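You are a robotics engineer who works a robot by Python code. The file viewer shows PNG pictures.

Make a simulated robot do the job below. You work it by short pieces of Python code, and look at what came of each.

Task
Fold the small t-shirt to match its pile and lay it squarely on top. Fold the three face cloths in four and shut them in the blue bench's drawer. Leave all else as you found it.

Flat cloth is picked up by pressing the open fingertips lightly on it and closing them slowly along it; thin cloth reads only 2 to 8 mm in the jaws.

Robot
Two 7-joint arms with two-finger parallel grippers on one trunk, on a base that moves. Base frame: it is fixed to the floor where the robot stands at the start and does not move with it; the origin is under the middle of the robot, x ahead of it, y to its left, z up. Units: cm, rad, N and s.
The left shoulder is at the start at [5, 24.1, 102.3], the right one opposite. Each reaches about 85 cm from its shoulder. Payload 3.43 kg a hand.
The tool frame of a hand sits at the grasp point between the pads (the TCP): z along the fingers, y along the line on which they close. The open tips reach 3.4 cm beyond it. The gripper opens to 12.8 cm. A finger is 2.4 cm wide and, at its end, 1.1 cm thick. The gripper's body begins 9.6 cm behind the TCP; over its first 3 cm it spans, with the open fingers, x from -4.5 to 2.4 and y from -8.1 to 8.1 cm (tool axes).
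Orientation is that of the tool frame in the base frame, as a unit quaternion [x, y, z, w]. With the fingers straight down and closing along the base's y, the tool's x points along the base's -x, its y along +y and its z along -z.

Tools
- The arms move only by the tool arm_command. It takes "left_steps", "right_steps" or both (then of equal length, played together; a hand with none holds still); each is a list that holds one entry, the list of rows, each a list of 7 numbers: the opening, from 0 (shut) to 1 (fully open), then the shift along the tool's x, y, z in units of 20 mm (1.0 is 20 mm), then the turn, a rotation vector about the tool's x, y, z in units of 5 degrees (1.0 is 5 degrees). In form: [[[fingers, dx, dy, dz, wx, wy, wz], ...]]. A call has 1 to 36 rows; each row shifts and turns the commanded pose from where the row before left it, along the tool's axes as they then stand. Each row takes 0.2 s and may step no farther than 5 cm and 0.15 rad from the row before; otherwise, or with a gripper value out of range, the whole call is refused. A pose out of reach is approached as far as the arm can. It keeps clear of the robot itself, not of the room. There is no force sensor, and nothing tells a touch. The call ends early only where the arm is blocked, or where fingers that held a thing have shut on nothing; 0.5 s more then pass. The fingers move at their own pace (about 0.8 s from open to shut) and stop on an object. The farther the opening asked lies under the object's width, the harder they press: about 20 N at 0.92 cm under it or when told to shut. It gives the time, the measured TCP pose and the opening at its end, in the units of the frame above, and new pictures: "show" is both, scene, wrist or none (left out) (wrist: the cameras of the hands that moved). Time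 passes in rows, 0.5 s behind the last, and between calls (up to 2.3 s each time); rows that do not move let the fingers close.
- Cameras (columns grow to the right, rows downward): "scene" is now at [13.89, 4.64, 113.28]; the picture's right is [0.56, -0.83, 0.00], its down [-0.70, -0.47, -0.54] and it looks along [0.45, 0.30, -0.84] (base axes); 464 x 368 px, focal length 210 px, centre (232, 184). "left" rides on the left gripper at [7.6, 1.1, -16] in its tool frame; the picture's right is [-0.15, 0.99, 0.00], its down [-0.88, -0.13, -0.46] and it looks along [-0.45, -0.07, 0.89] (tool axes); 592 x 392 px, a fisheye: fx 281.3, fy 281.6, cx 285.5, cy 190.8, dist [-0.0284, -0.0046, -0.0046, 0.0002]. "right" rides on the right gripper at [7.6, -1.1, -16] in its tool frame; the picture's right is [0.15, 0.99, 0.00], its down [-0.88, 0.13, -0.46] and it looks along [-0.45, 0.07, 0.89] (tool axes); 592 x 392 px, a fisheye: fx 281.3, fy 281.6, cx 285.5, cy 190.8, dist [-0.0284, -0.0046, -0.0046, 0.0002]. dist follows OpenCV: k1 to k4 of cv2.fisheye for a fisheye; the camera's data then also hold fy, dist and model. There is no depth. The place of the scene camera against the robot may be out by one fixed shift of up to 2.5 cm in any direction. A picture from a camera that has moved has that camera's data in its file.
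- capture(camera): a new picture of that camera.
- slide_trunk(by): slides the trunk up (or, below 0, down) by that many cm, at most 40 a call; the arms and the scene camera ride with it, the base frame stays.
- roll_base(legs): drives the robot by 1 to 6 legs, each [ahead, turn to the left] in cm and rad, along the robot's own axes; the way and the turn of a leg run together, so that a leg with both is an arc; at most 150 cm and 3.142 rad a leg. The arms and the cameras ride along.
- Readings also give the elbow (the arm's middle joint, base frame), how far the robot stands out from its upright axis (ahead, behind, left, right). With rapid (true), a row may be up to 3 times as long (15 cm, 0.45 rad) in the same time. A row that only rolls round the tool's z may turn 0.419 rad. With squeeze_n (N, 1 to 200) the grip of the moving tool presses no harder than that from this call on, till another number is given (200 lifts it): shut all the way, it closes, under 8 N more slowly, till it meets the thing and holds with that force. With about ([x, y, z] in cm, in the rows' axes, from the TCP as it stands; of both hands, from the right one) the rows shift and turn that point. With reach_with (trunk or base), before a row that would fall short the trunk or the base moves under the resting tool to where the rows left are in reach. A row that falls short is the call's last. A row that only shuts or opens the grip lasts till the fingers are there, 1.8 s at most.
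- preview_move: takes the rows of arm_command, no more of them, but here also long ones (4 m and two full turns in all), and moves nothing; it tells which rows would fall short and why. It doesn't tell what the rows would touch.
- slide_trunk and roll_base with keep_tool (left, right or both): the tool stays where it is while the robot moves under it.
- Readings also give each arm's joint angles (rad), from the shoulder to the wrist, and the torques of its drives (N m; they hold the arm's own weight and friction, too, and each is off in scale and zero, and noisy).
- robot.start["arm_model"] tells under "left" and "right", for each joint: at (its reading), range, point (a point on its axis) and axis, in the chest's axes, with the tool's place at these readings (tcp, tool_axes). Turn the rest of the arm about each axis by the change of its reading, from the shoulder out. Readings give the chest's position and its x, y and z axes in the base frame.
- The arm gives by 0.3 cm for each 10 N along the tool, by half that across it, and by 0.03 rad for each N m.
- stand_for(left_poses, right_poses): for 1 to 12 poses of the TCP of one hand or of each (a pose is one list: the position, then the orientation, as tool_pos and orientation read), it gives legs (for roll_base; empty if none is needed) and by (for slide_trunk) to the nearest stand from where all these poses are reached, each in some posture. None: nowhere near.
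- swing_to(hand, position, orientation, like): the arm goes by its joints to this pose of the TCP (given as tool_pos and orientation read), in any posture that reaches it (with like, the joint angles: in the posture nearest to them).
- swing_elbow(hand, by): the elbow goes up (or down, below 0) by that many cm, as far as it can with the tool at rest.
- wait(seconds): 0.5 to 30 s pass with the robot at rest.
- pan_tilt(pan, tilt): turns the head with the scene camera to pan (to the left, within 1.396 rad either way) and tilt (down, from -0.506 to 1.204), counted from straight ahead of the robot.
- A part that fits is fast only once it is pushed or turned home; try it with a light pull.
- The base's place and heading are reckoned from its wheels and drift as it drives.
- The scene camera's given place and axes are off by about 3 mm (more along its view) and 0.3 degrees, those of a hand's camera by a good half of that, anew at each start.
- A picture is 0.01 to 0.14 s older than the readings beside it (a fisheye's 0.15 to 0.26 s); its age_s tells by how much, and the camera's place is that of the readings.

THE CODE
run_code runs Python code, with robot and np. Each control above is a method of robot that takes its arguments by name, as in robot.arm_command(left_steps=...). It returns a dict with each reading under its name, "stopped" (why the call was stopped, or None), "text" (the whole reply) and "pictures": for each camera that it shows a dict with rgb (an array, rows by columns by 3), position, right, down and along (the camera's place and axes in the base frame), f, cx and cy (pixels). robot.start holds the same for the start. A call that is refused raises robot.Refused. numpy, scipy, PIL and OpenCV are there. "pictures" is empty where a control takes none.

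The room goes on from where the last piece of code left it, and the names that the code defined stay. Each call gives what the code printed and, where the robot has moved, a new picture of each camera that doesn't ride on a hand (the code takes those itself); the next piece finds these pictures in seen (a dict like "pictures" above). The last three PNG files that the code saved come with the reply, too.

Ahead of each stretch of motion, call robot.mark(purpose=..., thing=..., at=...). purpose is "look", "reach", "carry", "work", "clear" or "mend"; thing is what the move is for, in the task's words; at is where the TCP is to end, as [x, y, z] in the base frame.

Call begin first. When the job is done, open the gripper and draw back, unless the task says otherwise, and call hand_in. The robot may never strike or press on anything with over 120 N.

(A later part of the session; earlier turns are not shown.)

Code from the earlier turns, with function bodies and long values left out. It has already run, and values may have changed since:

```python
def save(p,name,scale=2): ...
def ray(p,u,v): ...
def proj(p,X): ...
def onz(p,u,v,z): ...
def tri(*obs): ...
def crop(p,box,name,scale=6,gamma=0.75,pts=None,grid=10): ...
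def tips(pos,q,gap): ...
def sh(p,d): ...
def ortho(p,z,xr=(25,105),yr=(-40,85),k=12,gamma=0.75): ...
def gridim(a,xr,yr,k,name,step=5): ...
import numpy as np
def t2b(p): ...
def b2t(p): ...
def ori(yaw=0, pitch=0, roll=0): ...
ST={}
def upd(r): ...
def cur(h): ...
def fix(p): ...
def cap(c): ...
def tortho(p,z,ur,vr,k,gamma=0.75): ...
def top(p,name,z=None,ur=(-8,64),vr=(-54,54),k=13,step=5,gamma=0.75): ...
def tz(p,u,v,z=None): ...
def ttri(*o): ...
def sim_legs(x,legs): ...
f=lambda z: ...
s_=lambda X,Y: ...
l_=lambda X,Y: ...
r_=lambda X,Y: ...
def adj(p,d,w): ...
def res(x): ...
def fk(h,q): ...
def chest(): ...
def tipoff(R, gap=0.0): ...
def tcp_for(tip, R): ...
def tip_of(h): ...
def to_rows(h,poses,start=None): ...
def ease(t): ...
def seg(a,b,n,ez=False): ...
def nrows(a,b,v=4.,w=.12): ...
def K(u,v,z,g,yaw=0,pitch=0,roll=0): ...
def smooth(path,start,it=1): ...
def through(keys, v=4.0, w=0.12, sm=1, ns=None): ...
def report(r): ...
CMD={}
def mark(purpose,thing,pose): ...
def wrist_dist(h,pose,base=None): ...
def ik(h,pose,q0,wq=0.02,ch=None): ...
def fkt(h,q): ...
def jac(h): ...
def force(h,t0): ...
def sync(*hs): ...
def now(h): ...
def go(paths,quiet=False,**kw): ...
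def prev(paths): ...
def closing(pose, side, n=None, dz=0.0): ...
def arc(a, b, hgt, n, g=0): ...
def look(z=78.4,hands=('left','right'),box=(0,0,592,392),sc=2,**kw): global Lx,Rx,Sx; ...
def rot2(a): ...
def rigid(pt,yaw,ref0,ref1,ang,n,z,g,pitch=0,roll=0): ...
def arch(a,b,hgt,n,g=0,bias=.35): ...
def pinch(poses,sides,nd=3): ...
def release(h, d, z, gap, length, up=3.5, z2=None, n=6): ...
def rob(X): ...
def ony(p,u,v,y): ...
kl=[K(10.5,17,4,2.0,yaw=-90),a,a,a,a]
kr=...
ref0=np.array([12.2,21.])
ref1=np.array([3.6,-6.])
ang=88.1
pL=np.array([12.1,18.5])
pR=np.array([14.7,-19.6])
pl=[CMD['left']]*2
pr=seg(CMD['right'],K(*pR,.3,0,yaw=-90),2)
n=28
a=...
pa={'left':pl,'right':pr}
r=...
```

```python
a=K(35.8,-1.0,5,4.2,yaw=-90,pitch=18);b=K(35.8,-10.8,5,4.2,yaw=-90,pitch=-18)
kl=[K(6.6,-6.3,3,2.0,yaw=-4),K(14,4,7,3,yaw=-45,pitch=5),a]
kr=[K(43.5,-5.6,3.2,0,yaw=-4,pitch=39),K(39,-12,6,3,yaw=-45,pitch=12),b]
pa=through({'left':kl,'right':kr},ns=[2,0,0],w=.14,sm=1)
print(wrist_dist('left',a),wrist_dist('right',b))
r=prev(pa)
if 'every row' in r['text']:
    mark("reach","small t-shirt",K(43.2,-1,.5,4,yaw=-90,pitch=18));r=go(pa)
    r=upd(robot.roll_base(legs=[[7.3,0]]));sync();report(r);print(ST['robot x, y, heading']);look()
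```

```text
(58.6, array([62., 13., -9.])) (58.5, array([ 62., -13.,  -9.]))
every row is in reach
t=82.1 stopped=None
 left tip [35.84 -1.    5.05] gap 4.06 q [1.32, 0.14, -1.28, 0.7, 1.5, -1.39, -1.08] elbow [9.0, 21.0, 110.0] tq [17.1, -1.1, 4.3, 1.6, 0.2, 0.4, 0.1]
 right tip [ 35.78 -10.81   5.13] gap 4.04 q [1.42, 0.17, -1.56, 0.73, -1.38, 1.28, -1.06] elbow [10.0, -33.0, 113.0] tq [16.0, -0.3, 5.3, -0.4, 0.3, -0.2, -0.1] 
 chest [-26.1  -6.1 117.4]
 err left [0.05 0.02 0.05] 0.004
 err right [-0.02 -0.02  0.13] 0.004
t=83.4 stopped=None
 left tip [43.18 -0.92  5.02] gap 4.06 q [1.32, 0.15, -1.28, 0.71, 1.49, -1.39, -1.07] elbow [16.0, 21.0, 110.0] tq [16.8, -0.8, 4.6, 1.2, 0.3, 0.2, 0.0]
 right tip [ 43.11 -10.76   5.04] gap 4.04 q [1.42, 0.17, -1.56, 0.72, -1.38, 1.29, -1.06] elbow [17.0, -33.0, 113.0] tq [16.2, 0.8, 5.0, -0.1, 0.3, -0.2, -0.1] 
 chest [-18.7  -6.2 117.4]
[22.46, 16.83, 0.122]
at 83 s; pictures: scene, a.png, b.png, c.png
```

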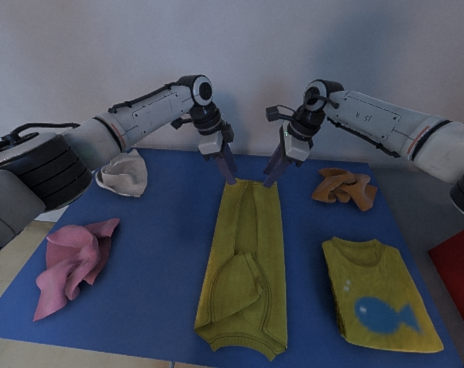

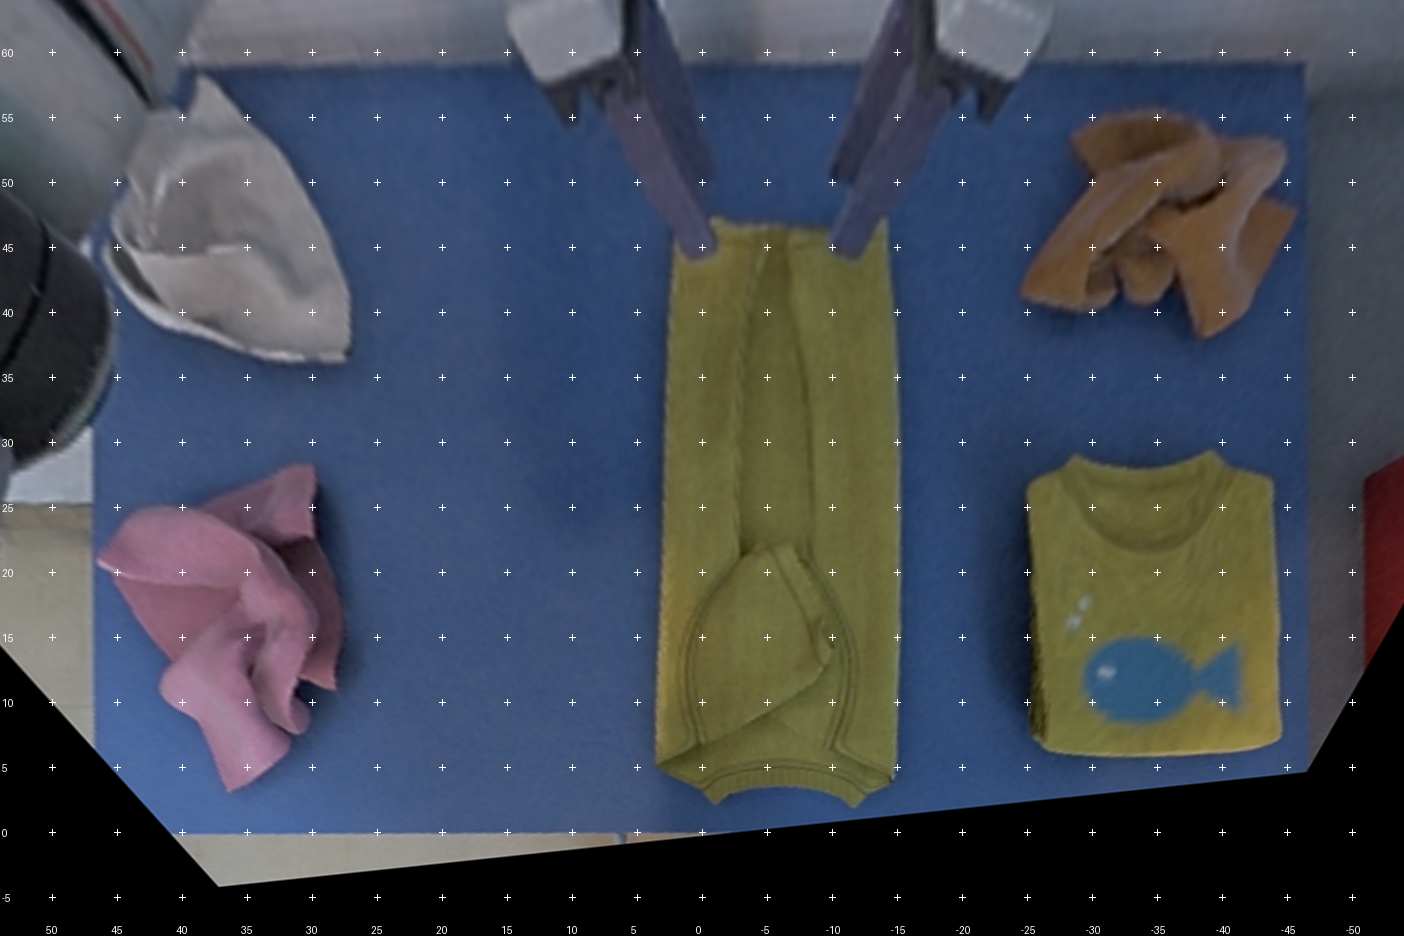

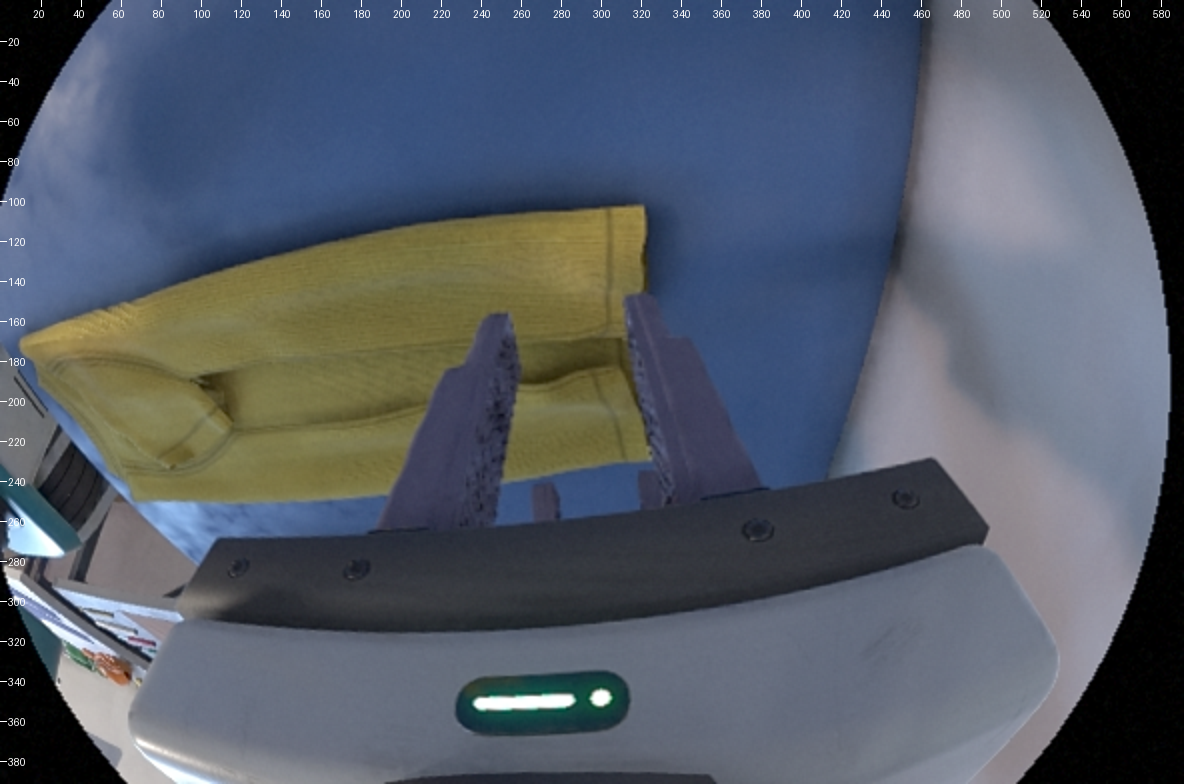

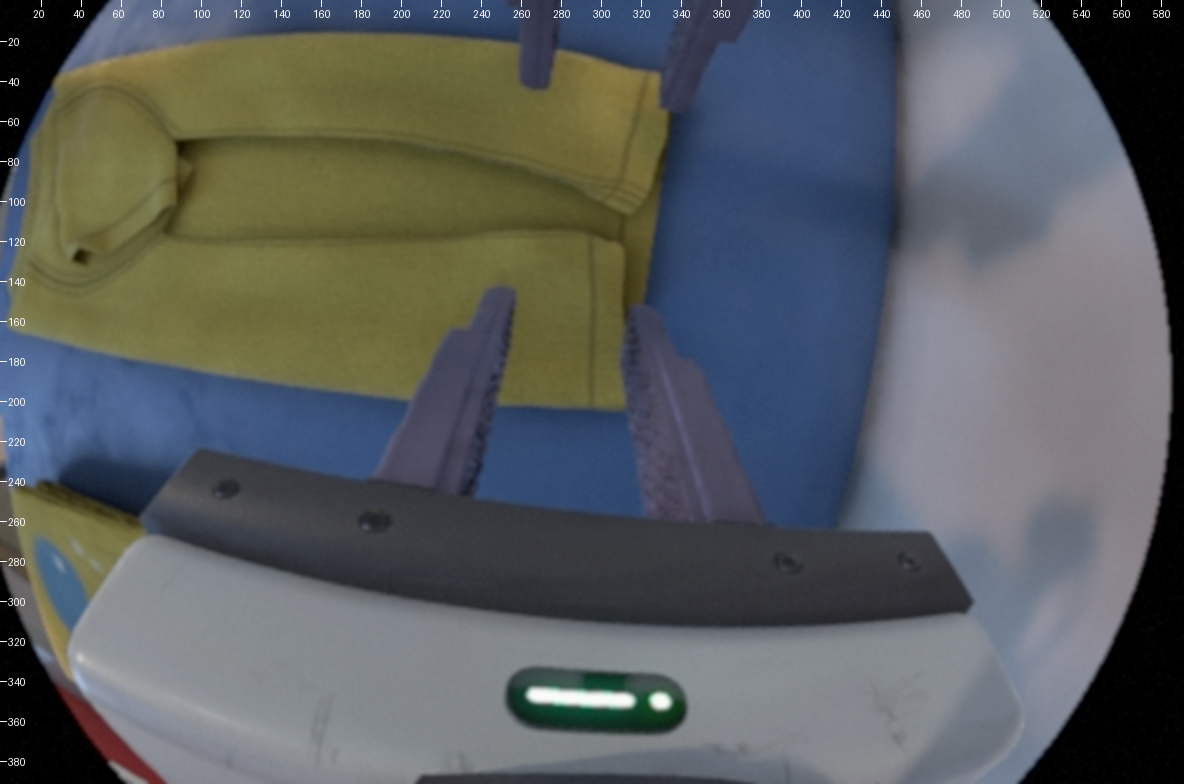

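```python
a=K(42.7,-1.2,.38,4.6,yaw=-90,pitch=18);b=K(42.6,-10.7,.38,4.6,yaw=-90,pitch=-18)
mark("reach","small t-shirt",a)
r=go(pinch({'left':a,'right':b},{'left':-1,'right':-1},nd=5))
look(box=(150,60,450,290),sc=4)
```

```text
t=86.5 stopped=None
 left tip [40.7  -1.3   0.65] gap 0.82 q [1.22, 0.22, -1.28, 0.87, 1.44, -1.32, -1.0] elbow [15.0, 23.0, 107.0] tq [13.2, -0.8, 3.8, 1.1, 0.2, -0.2, 0.0]
 right tip [ 40.67 -10.63   0.64] gap 0.79 q [1.35, 0.24, -1.6, 0.89, -1.43, 1.18, -0.98] elbow [16.0, -36.0, 111.0] tq [12.8, -0.4, 4.0, 0.6, 0.1, 0.3, -0.0] 
 chest [-18.8  -6.2 117.5]
 err left [ 0.05 -0.08  0.27] 0.007
 err right [0.09 0.07 0.26] 0.007
at 87 s; pictures: scene, a.png, b.png, c.png
```

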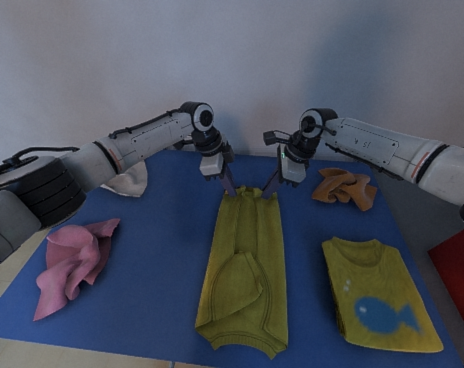

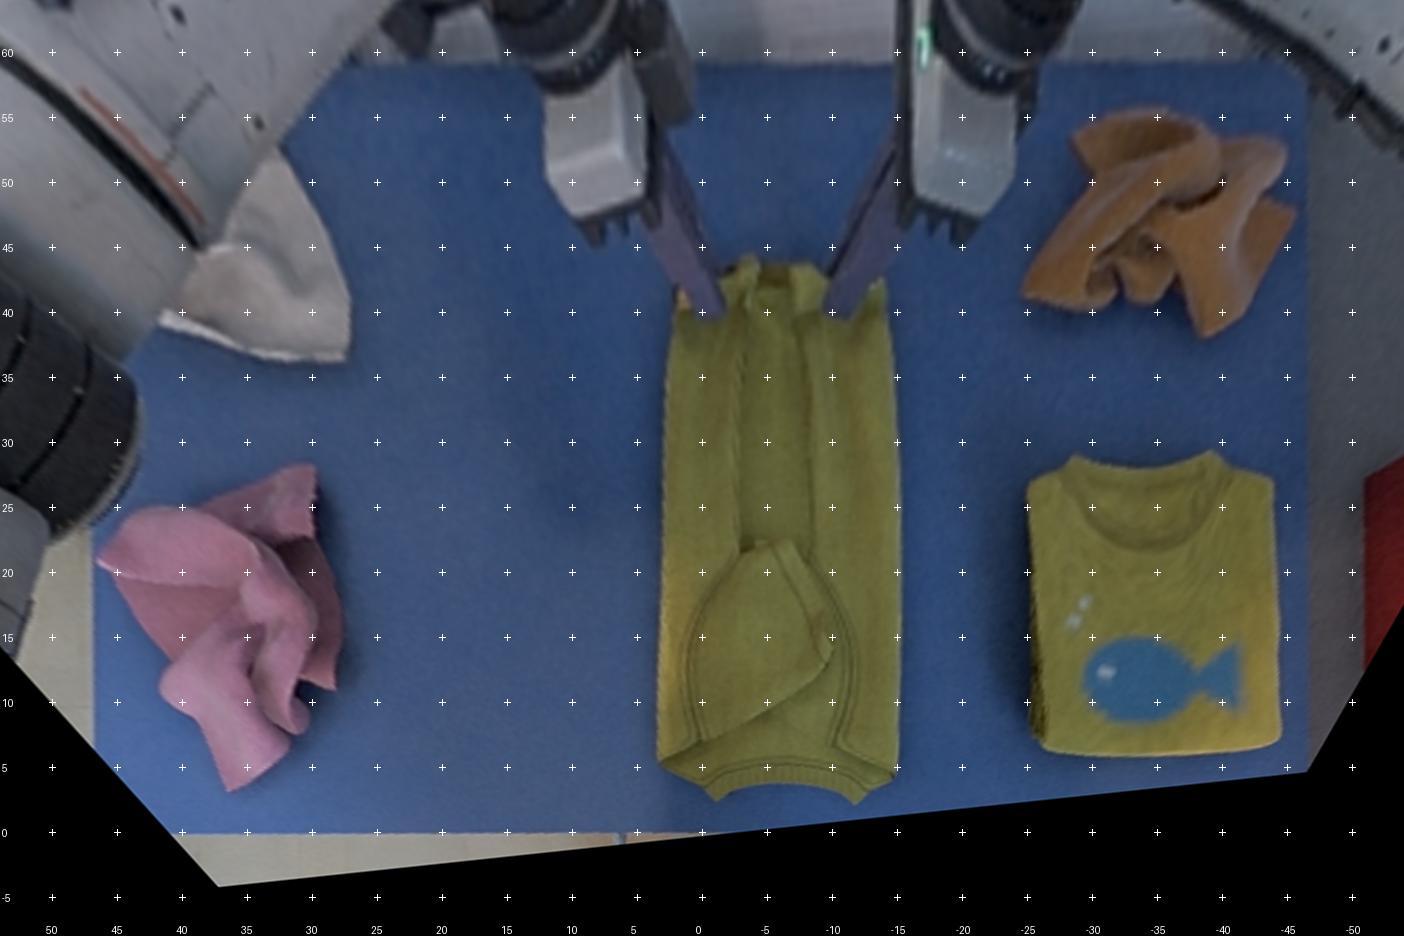

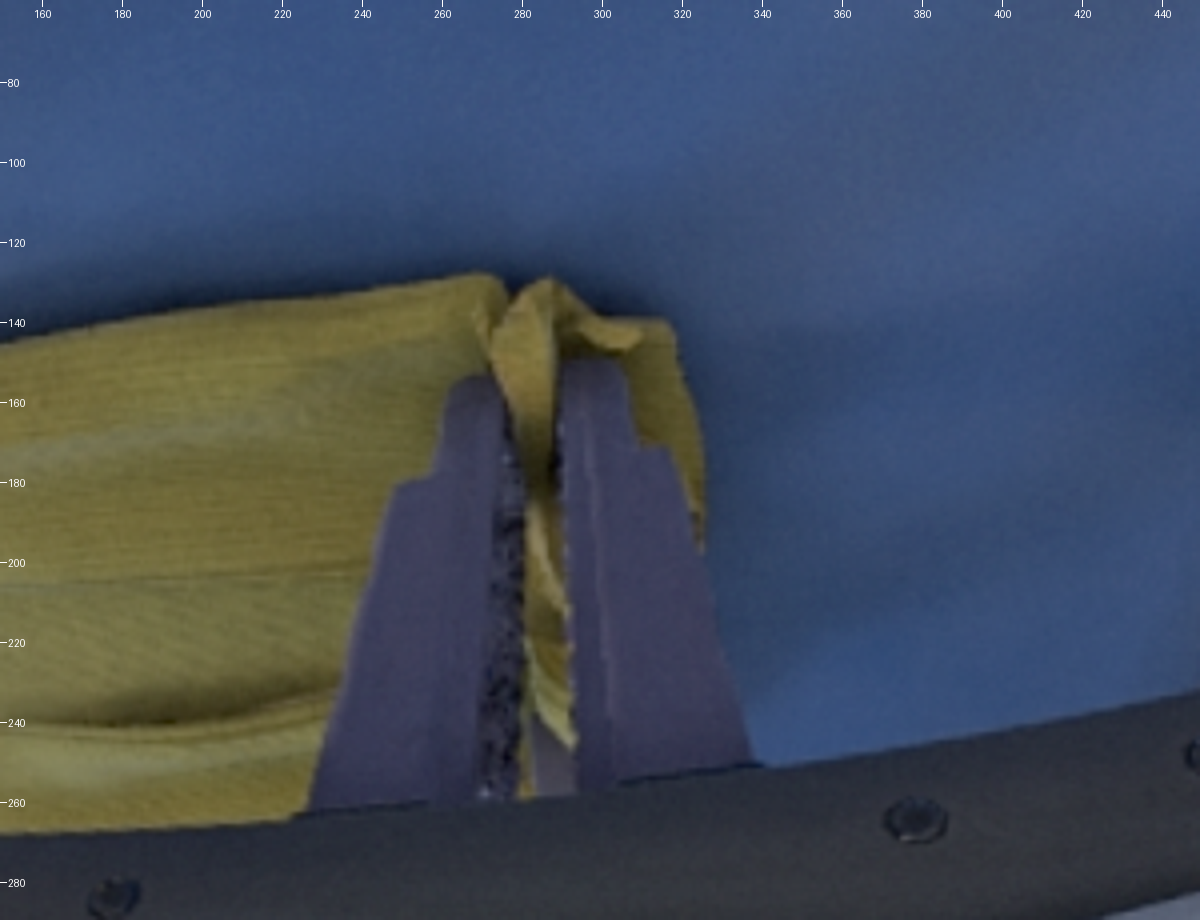

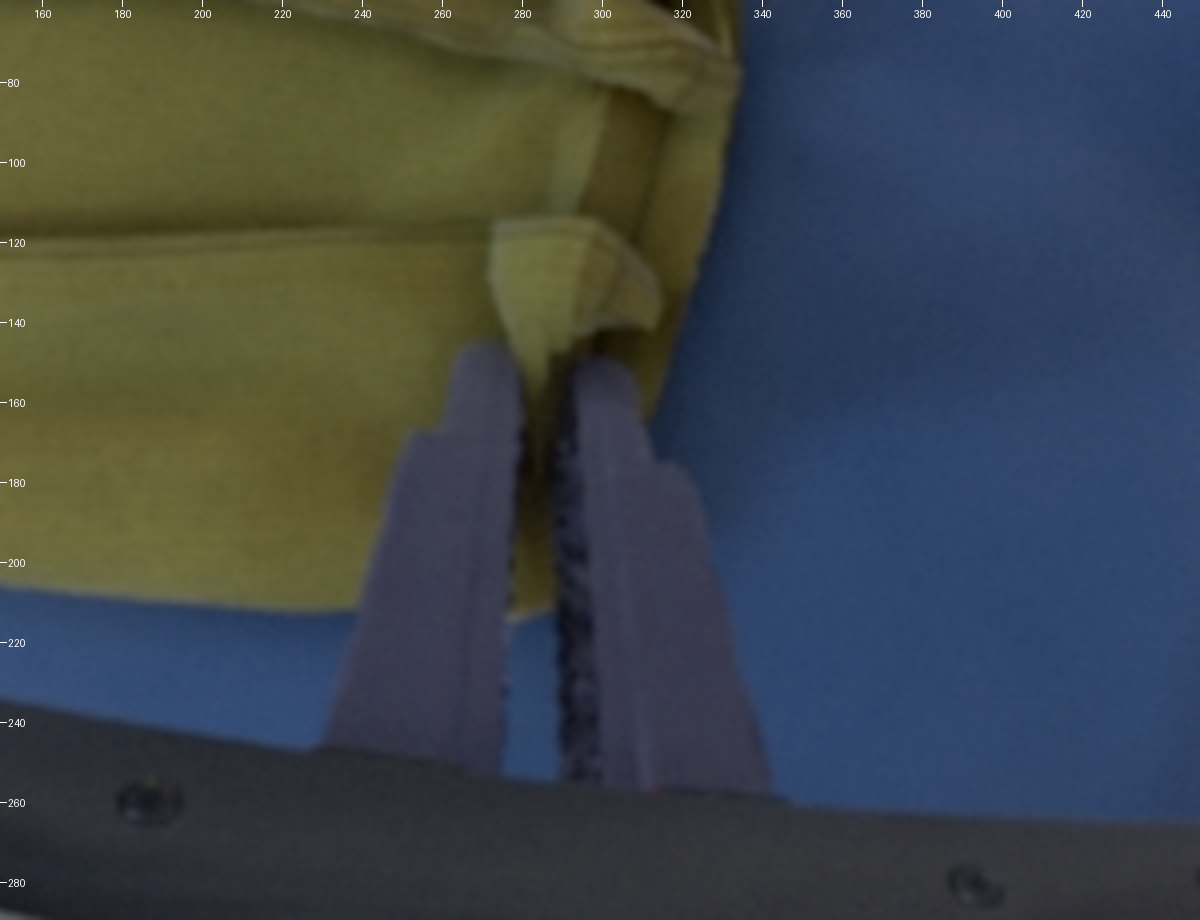

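```python
A=dict(u=40.65,v=-1.2,z=.6,yaw=-90,pitch=18);B=dict(u=11.6,v=-1.0,z=2.6,yaw=-90,pitch=16)
A2=dict(u=40.6,v=-10.7,z=.6,yaw=-90,pitch=-18);B2=dict(u=11.6,v=-10.5,z=2.6,yaw=-90,pitch=-16)
pl=arch(A,B,10.5,20);pr=arch(A2,B2,10.5,20)
fin={'left':[K(5,-1,2.6,2.5,yaw=-90,pitch=16),K(4,-1,5,2.5,yaw=-90,pitch=16)],'right':[K(5,-10.5,2.6,2.5,yaw=-90,pitch=-16),K(4,-10.5,5,2.5,yaw=-90,pitch=-16)]}
r=prev({'left':pl+fin['left'],'right':pr+fin['right']})
if 'every row' in r['text']:
    mark("work","small t-shirt",pl[-1]);r=go({'left':pl[:-2],'right':pr[:-2]});look()
```

```text
every row is in reach
t=90.6 stopped=None
 left tip [12.94 -1.04  4.71] gap 0.81 q [1.09, 0.68, -1.39, 2.23, 1.22, -1.41, -0.09] elbow [9.0, 36.0, 106.0] tq [10.5, 0.1, 6.0, 1.7, 0.1, 0.3, 0.0]
 right tip [ 12.98 -10.53   4.72] gap 0.78 q [1.43, 0.67, -1.74, 2.23, -1.83, 1.15, 0.03] elbow [12.0, -48.0, 113.0] tq [9.1, 1.0, 6.5, 0.8, 0.1, -0.4, -0.1] 
 chest [-18.7  -6.2 117.4]
 err left [-0.05 -0.03 -0.01] 0.002
 err right [ 0.   -0.03  0.  ] 0.004
at 93 s; pictures: scene, a.png, b.png, c.png
```

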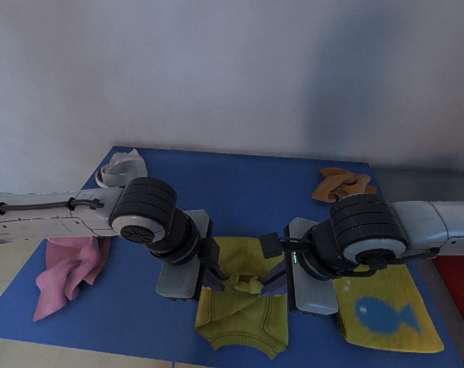

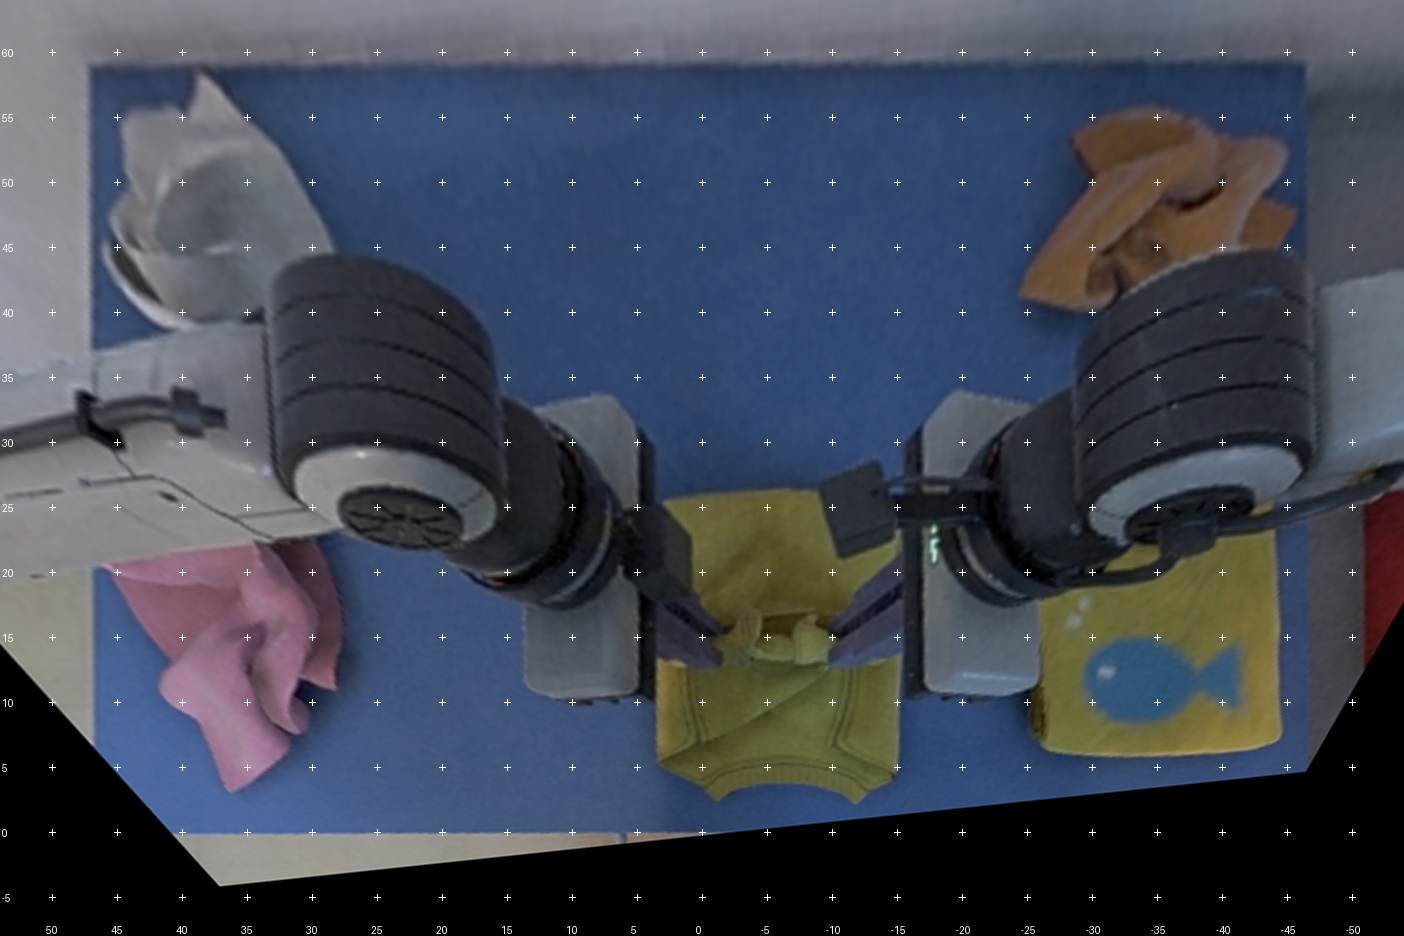

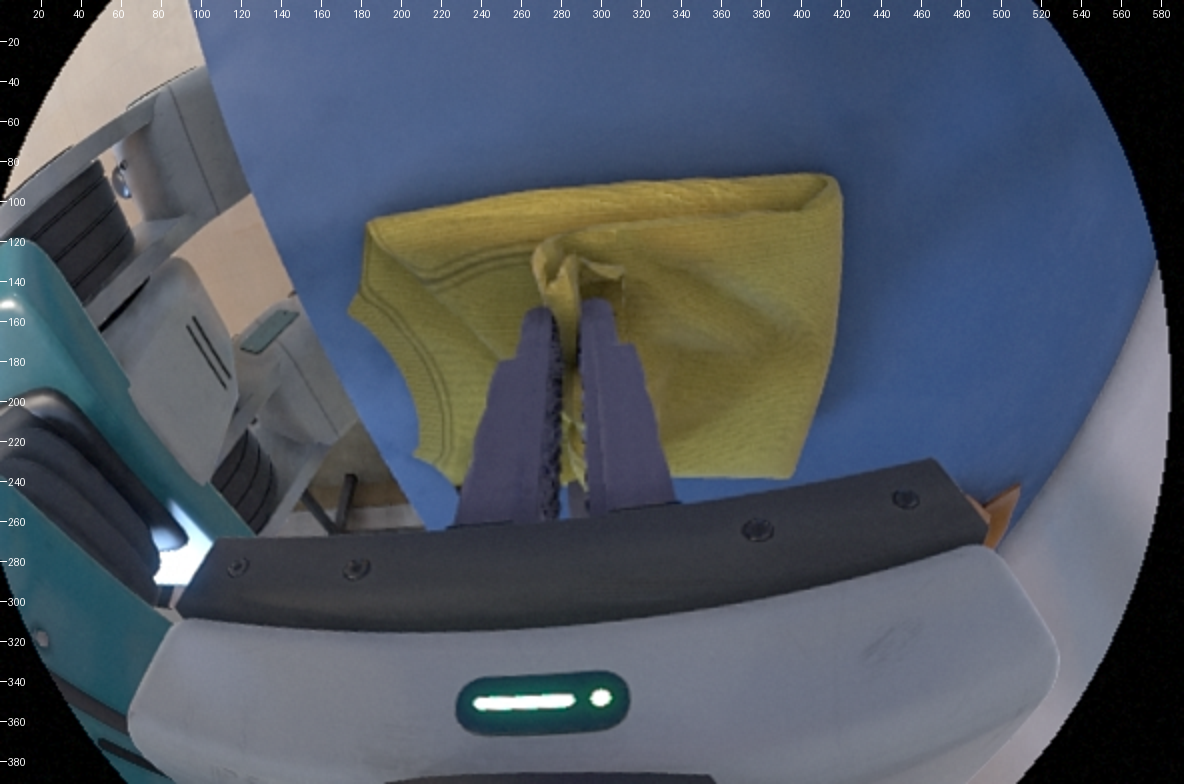

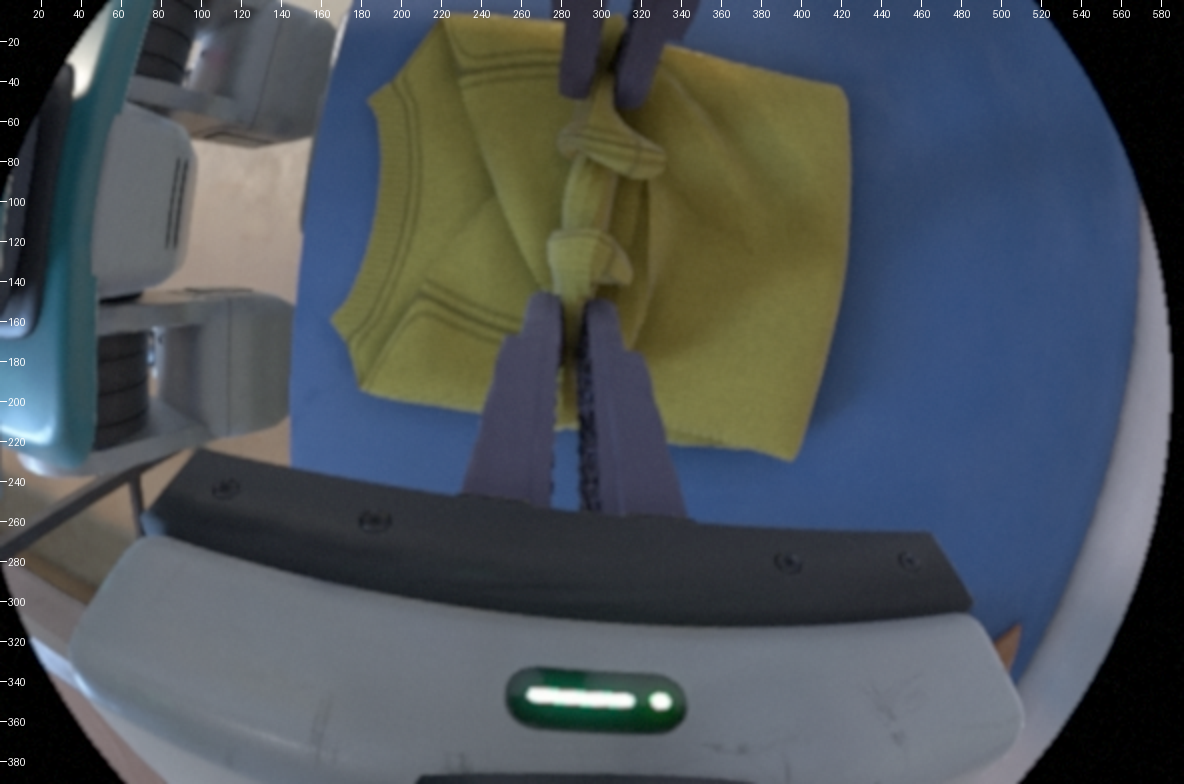

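```python
def two(u,z,g,roll=0,vl=-1.0,vr=-10.5,p=16): return K(u,vl,z,g,yaw=-90,pitch=p,roll=roll),K(u,vr,z,g,yaw=-90,pitch=-p,roll=roll)
ks=[two(11.7,4.7,0),two(10.7,4.3,0),two(10.3,3.4,0),two(10.2,2.6,0)]
mark("work","small t-shirt",ks[-1][0])
r=go({'left':[k[0] for k in ks],'right':[k[1] for k in ks]},quiet=True)
ks=[two(10.3,2.6,1.6),two(10.7,2.6,2.8),two(11.2,2.6,4.2),two(11.4,2.5,4.4)]
mark("clear","small t-shirt",ks[-1][0])
r=go({'left':[k[0] for k in ks],'right':[k[1] for k in ks]})
look(box=(130,20,470,290),sc=4)
```

```text
t=97.4 stopped=None
 left tip [11.46 -1.01  2.51] gap 4.11 q [1.05, 0.69, -1.45, 2.26, 1.14, -1.37, -0.05] elbow [8.0, 36.0, 105.0] tq [9.3, -0.2, 5.9, 2.3, -0.0, 0.3, 0.0]
 right tip [ 11.48 -10.47   2.53] gap 4.19 q [1.38, 0.66, -1.8, 2.25, -1.92, 1.12, 0.08] elbow [12.0, -48.0, 112.0] tq [9.2, 0.9, 5.6, 1.0, -0.0, -0.4, -0.0] 
 chest [-18.7  -6.2 117.4]
 err left [ 0.05 -0.    0.01] 0.002
 err right [0.08 0.02 0.03] 0.005
at 98 s; pictures: scene, a.png, b.png, c.png
```

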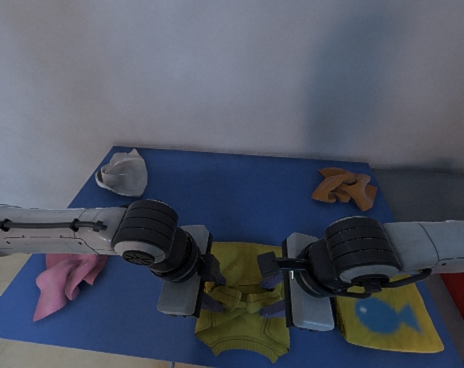

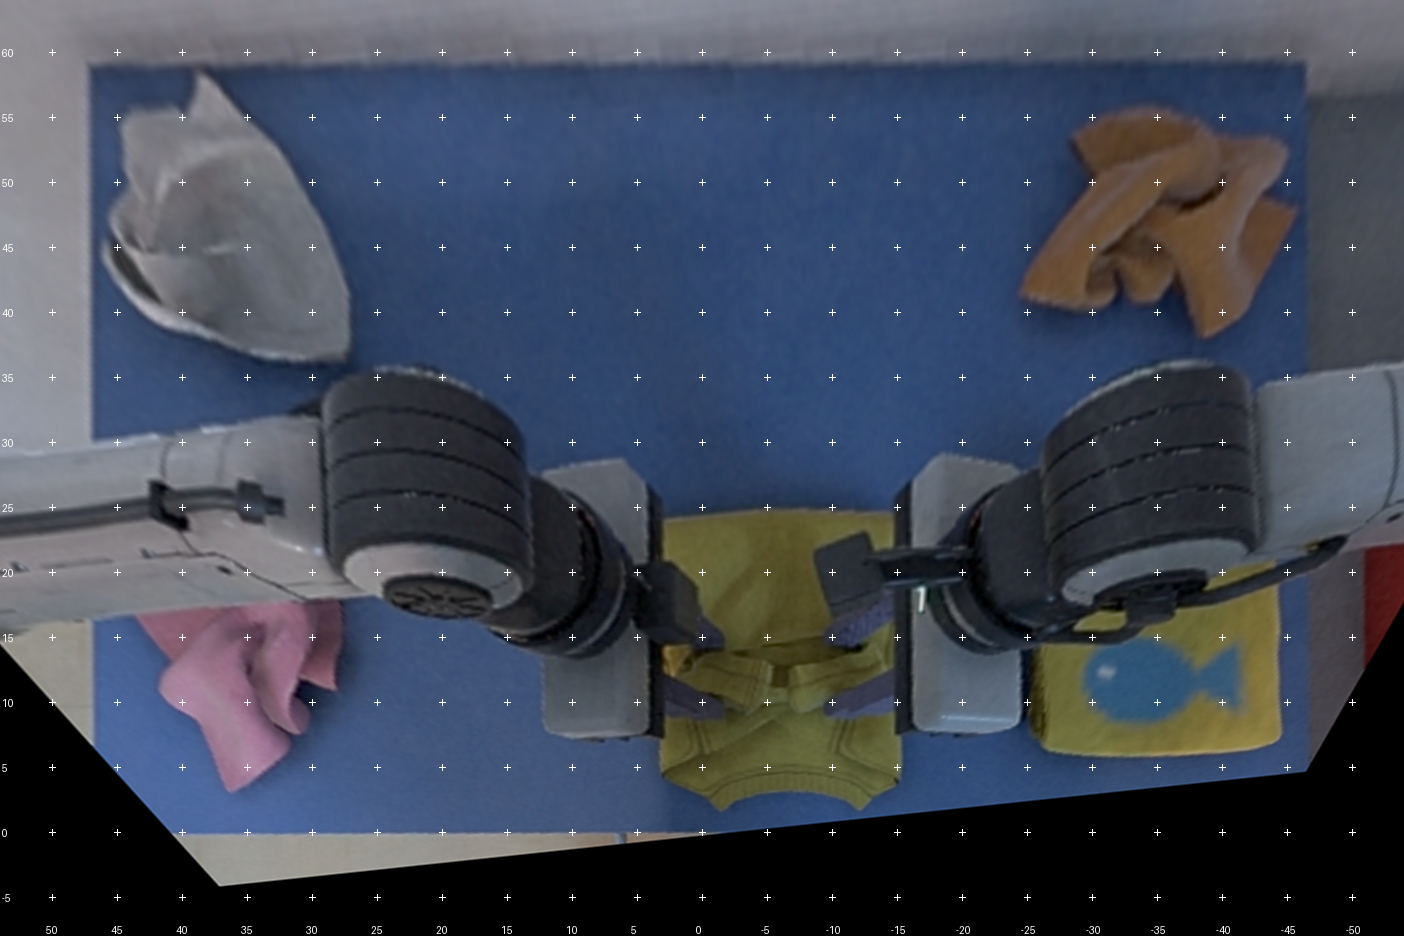

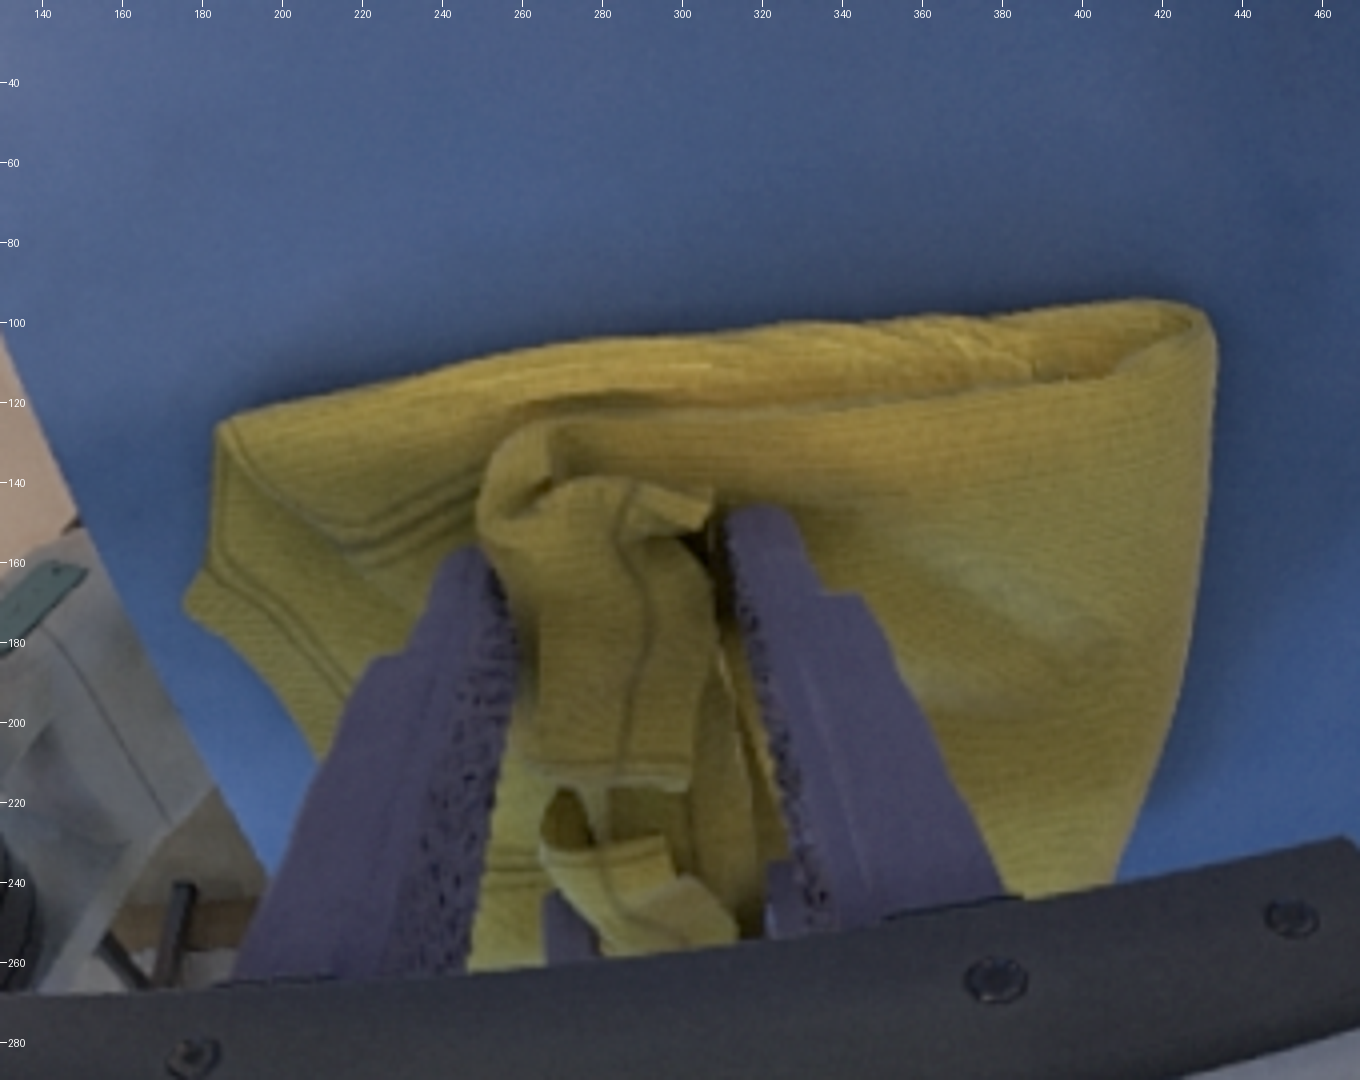

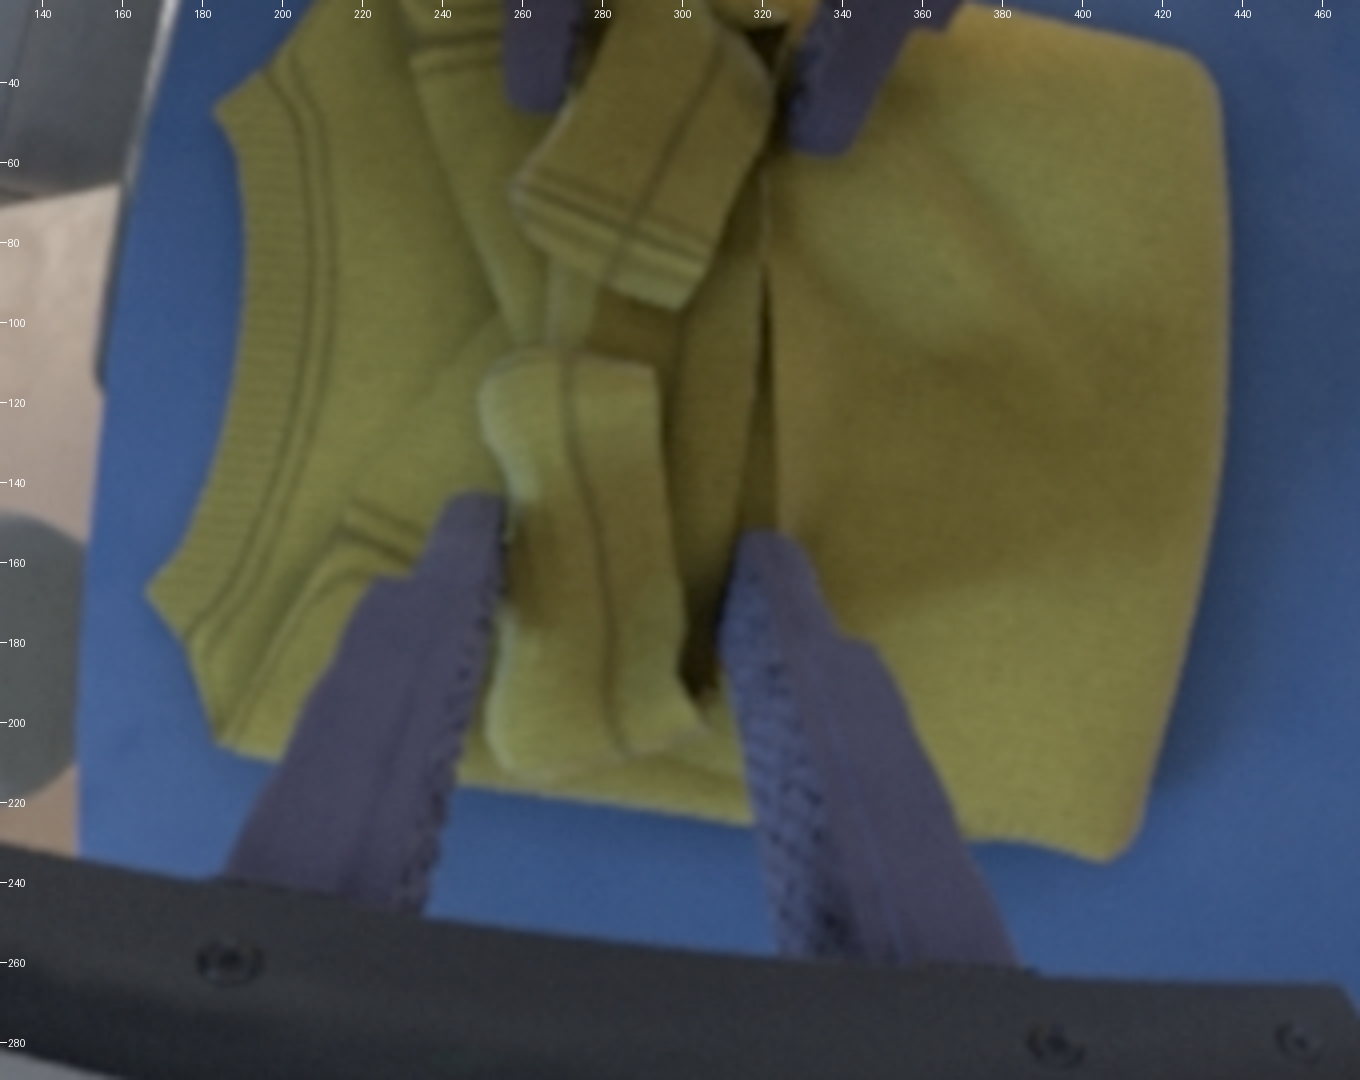

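```python
def comb2(upad,zf,g,roll):
    s=np.sin(np.radians(-roll));return two(upad-g/2*np.cos(np.radians(roll)),zf+s*(g/2+1.1),g,roll=roll)
ks=[comb2(13.6,2.2,4.4,-4),comb2(13.2,2.0,4.4,-9),comb2(12.3,1.95,4.4,-13),comb2(11.2,1.95,4.4,-15),comb2(10.1,1.95,4.0,-15),comb2(9.0,1.95,4.0,-15),comb2(8.0,1.95,4.0,-15)]
mark("work","small t-shirt",comb2(4,1.9,4,-15)[0])
r=go({'left':[k[0] for k in ks],'right':[k[1] for k in ks]})
look(box=(130,20,470,290),sc=4)
```

```text
t=99.4 stopped=None
 left tip [ 6.06 -1.01  2.81] gap 4.02 q [1.02, 0.68, -1.42, 2.21, 1.39, -1.4, -0.08] elbow [8.0, 36.0, 104.0] tq [9.3, 0.3, 5.7, 1.6, 0.4, 0.4, -0.0]
 right tip [  6.06 -10.48   2.74] gap 3.99 q [1.37, 0.66, -1.79, 2.2, -1.64, 1.11, -0.02] elbow [12.0, -48.0, 112.0] tq [8.8, 0.8, 6.1, 1.0, 0.3, -0.3, -0.1] 
 chest [-18.7  -6.2 117.5]
 err left [-0.02 -0.01  0.06] 0.004
 err right [-0.01  0.   -0.01] 0.007
at 100 s; pictures: scene, a.png, b.png, c.png
```

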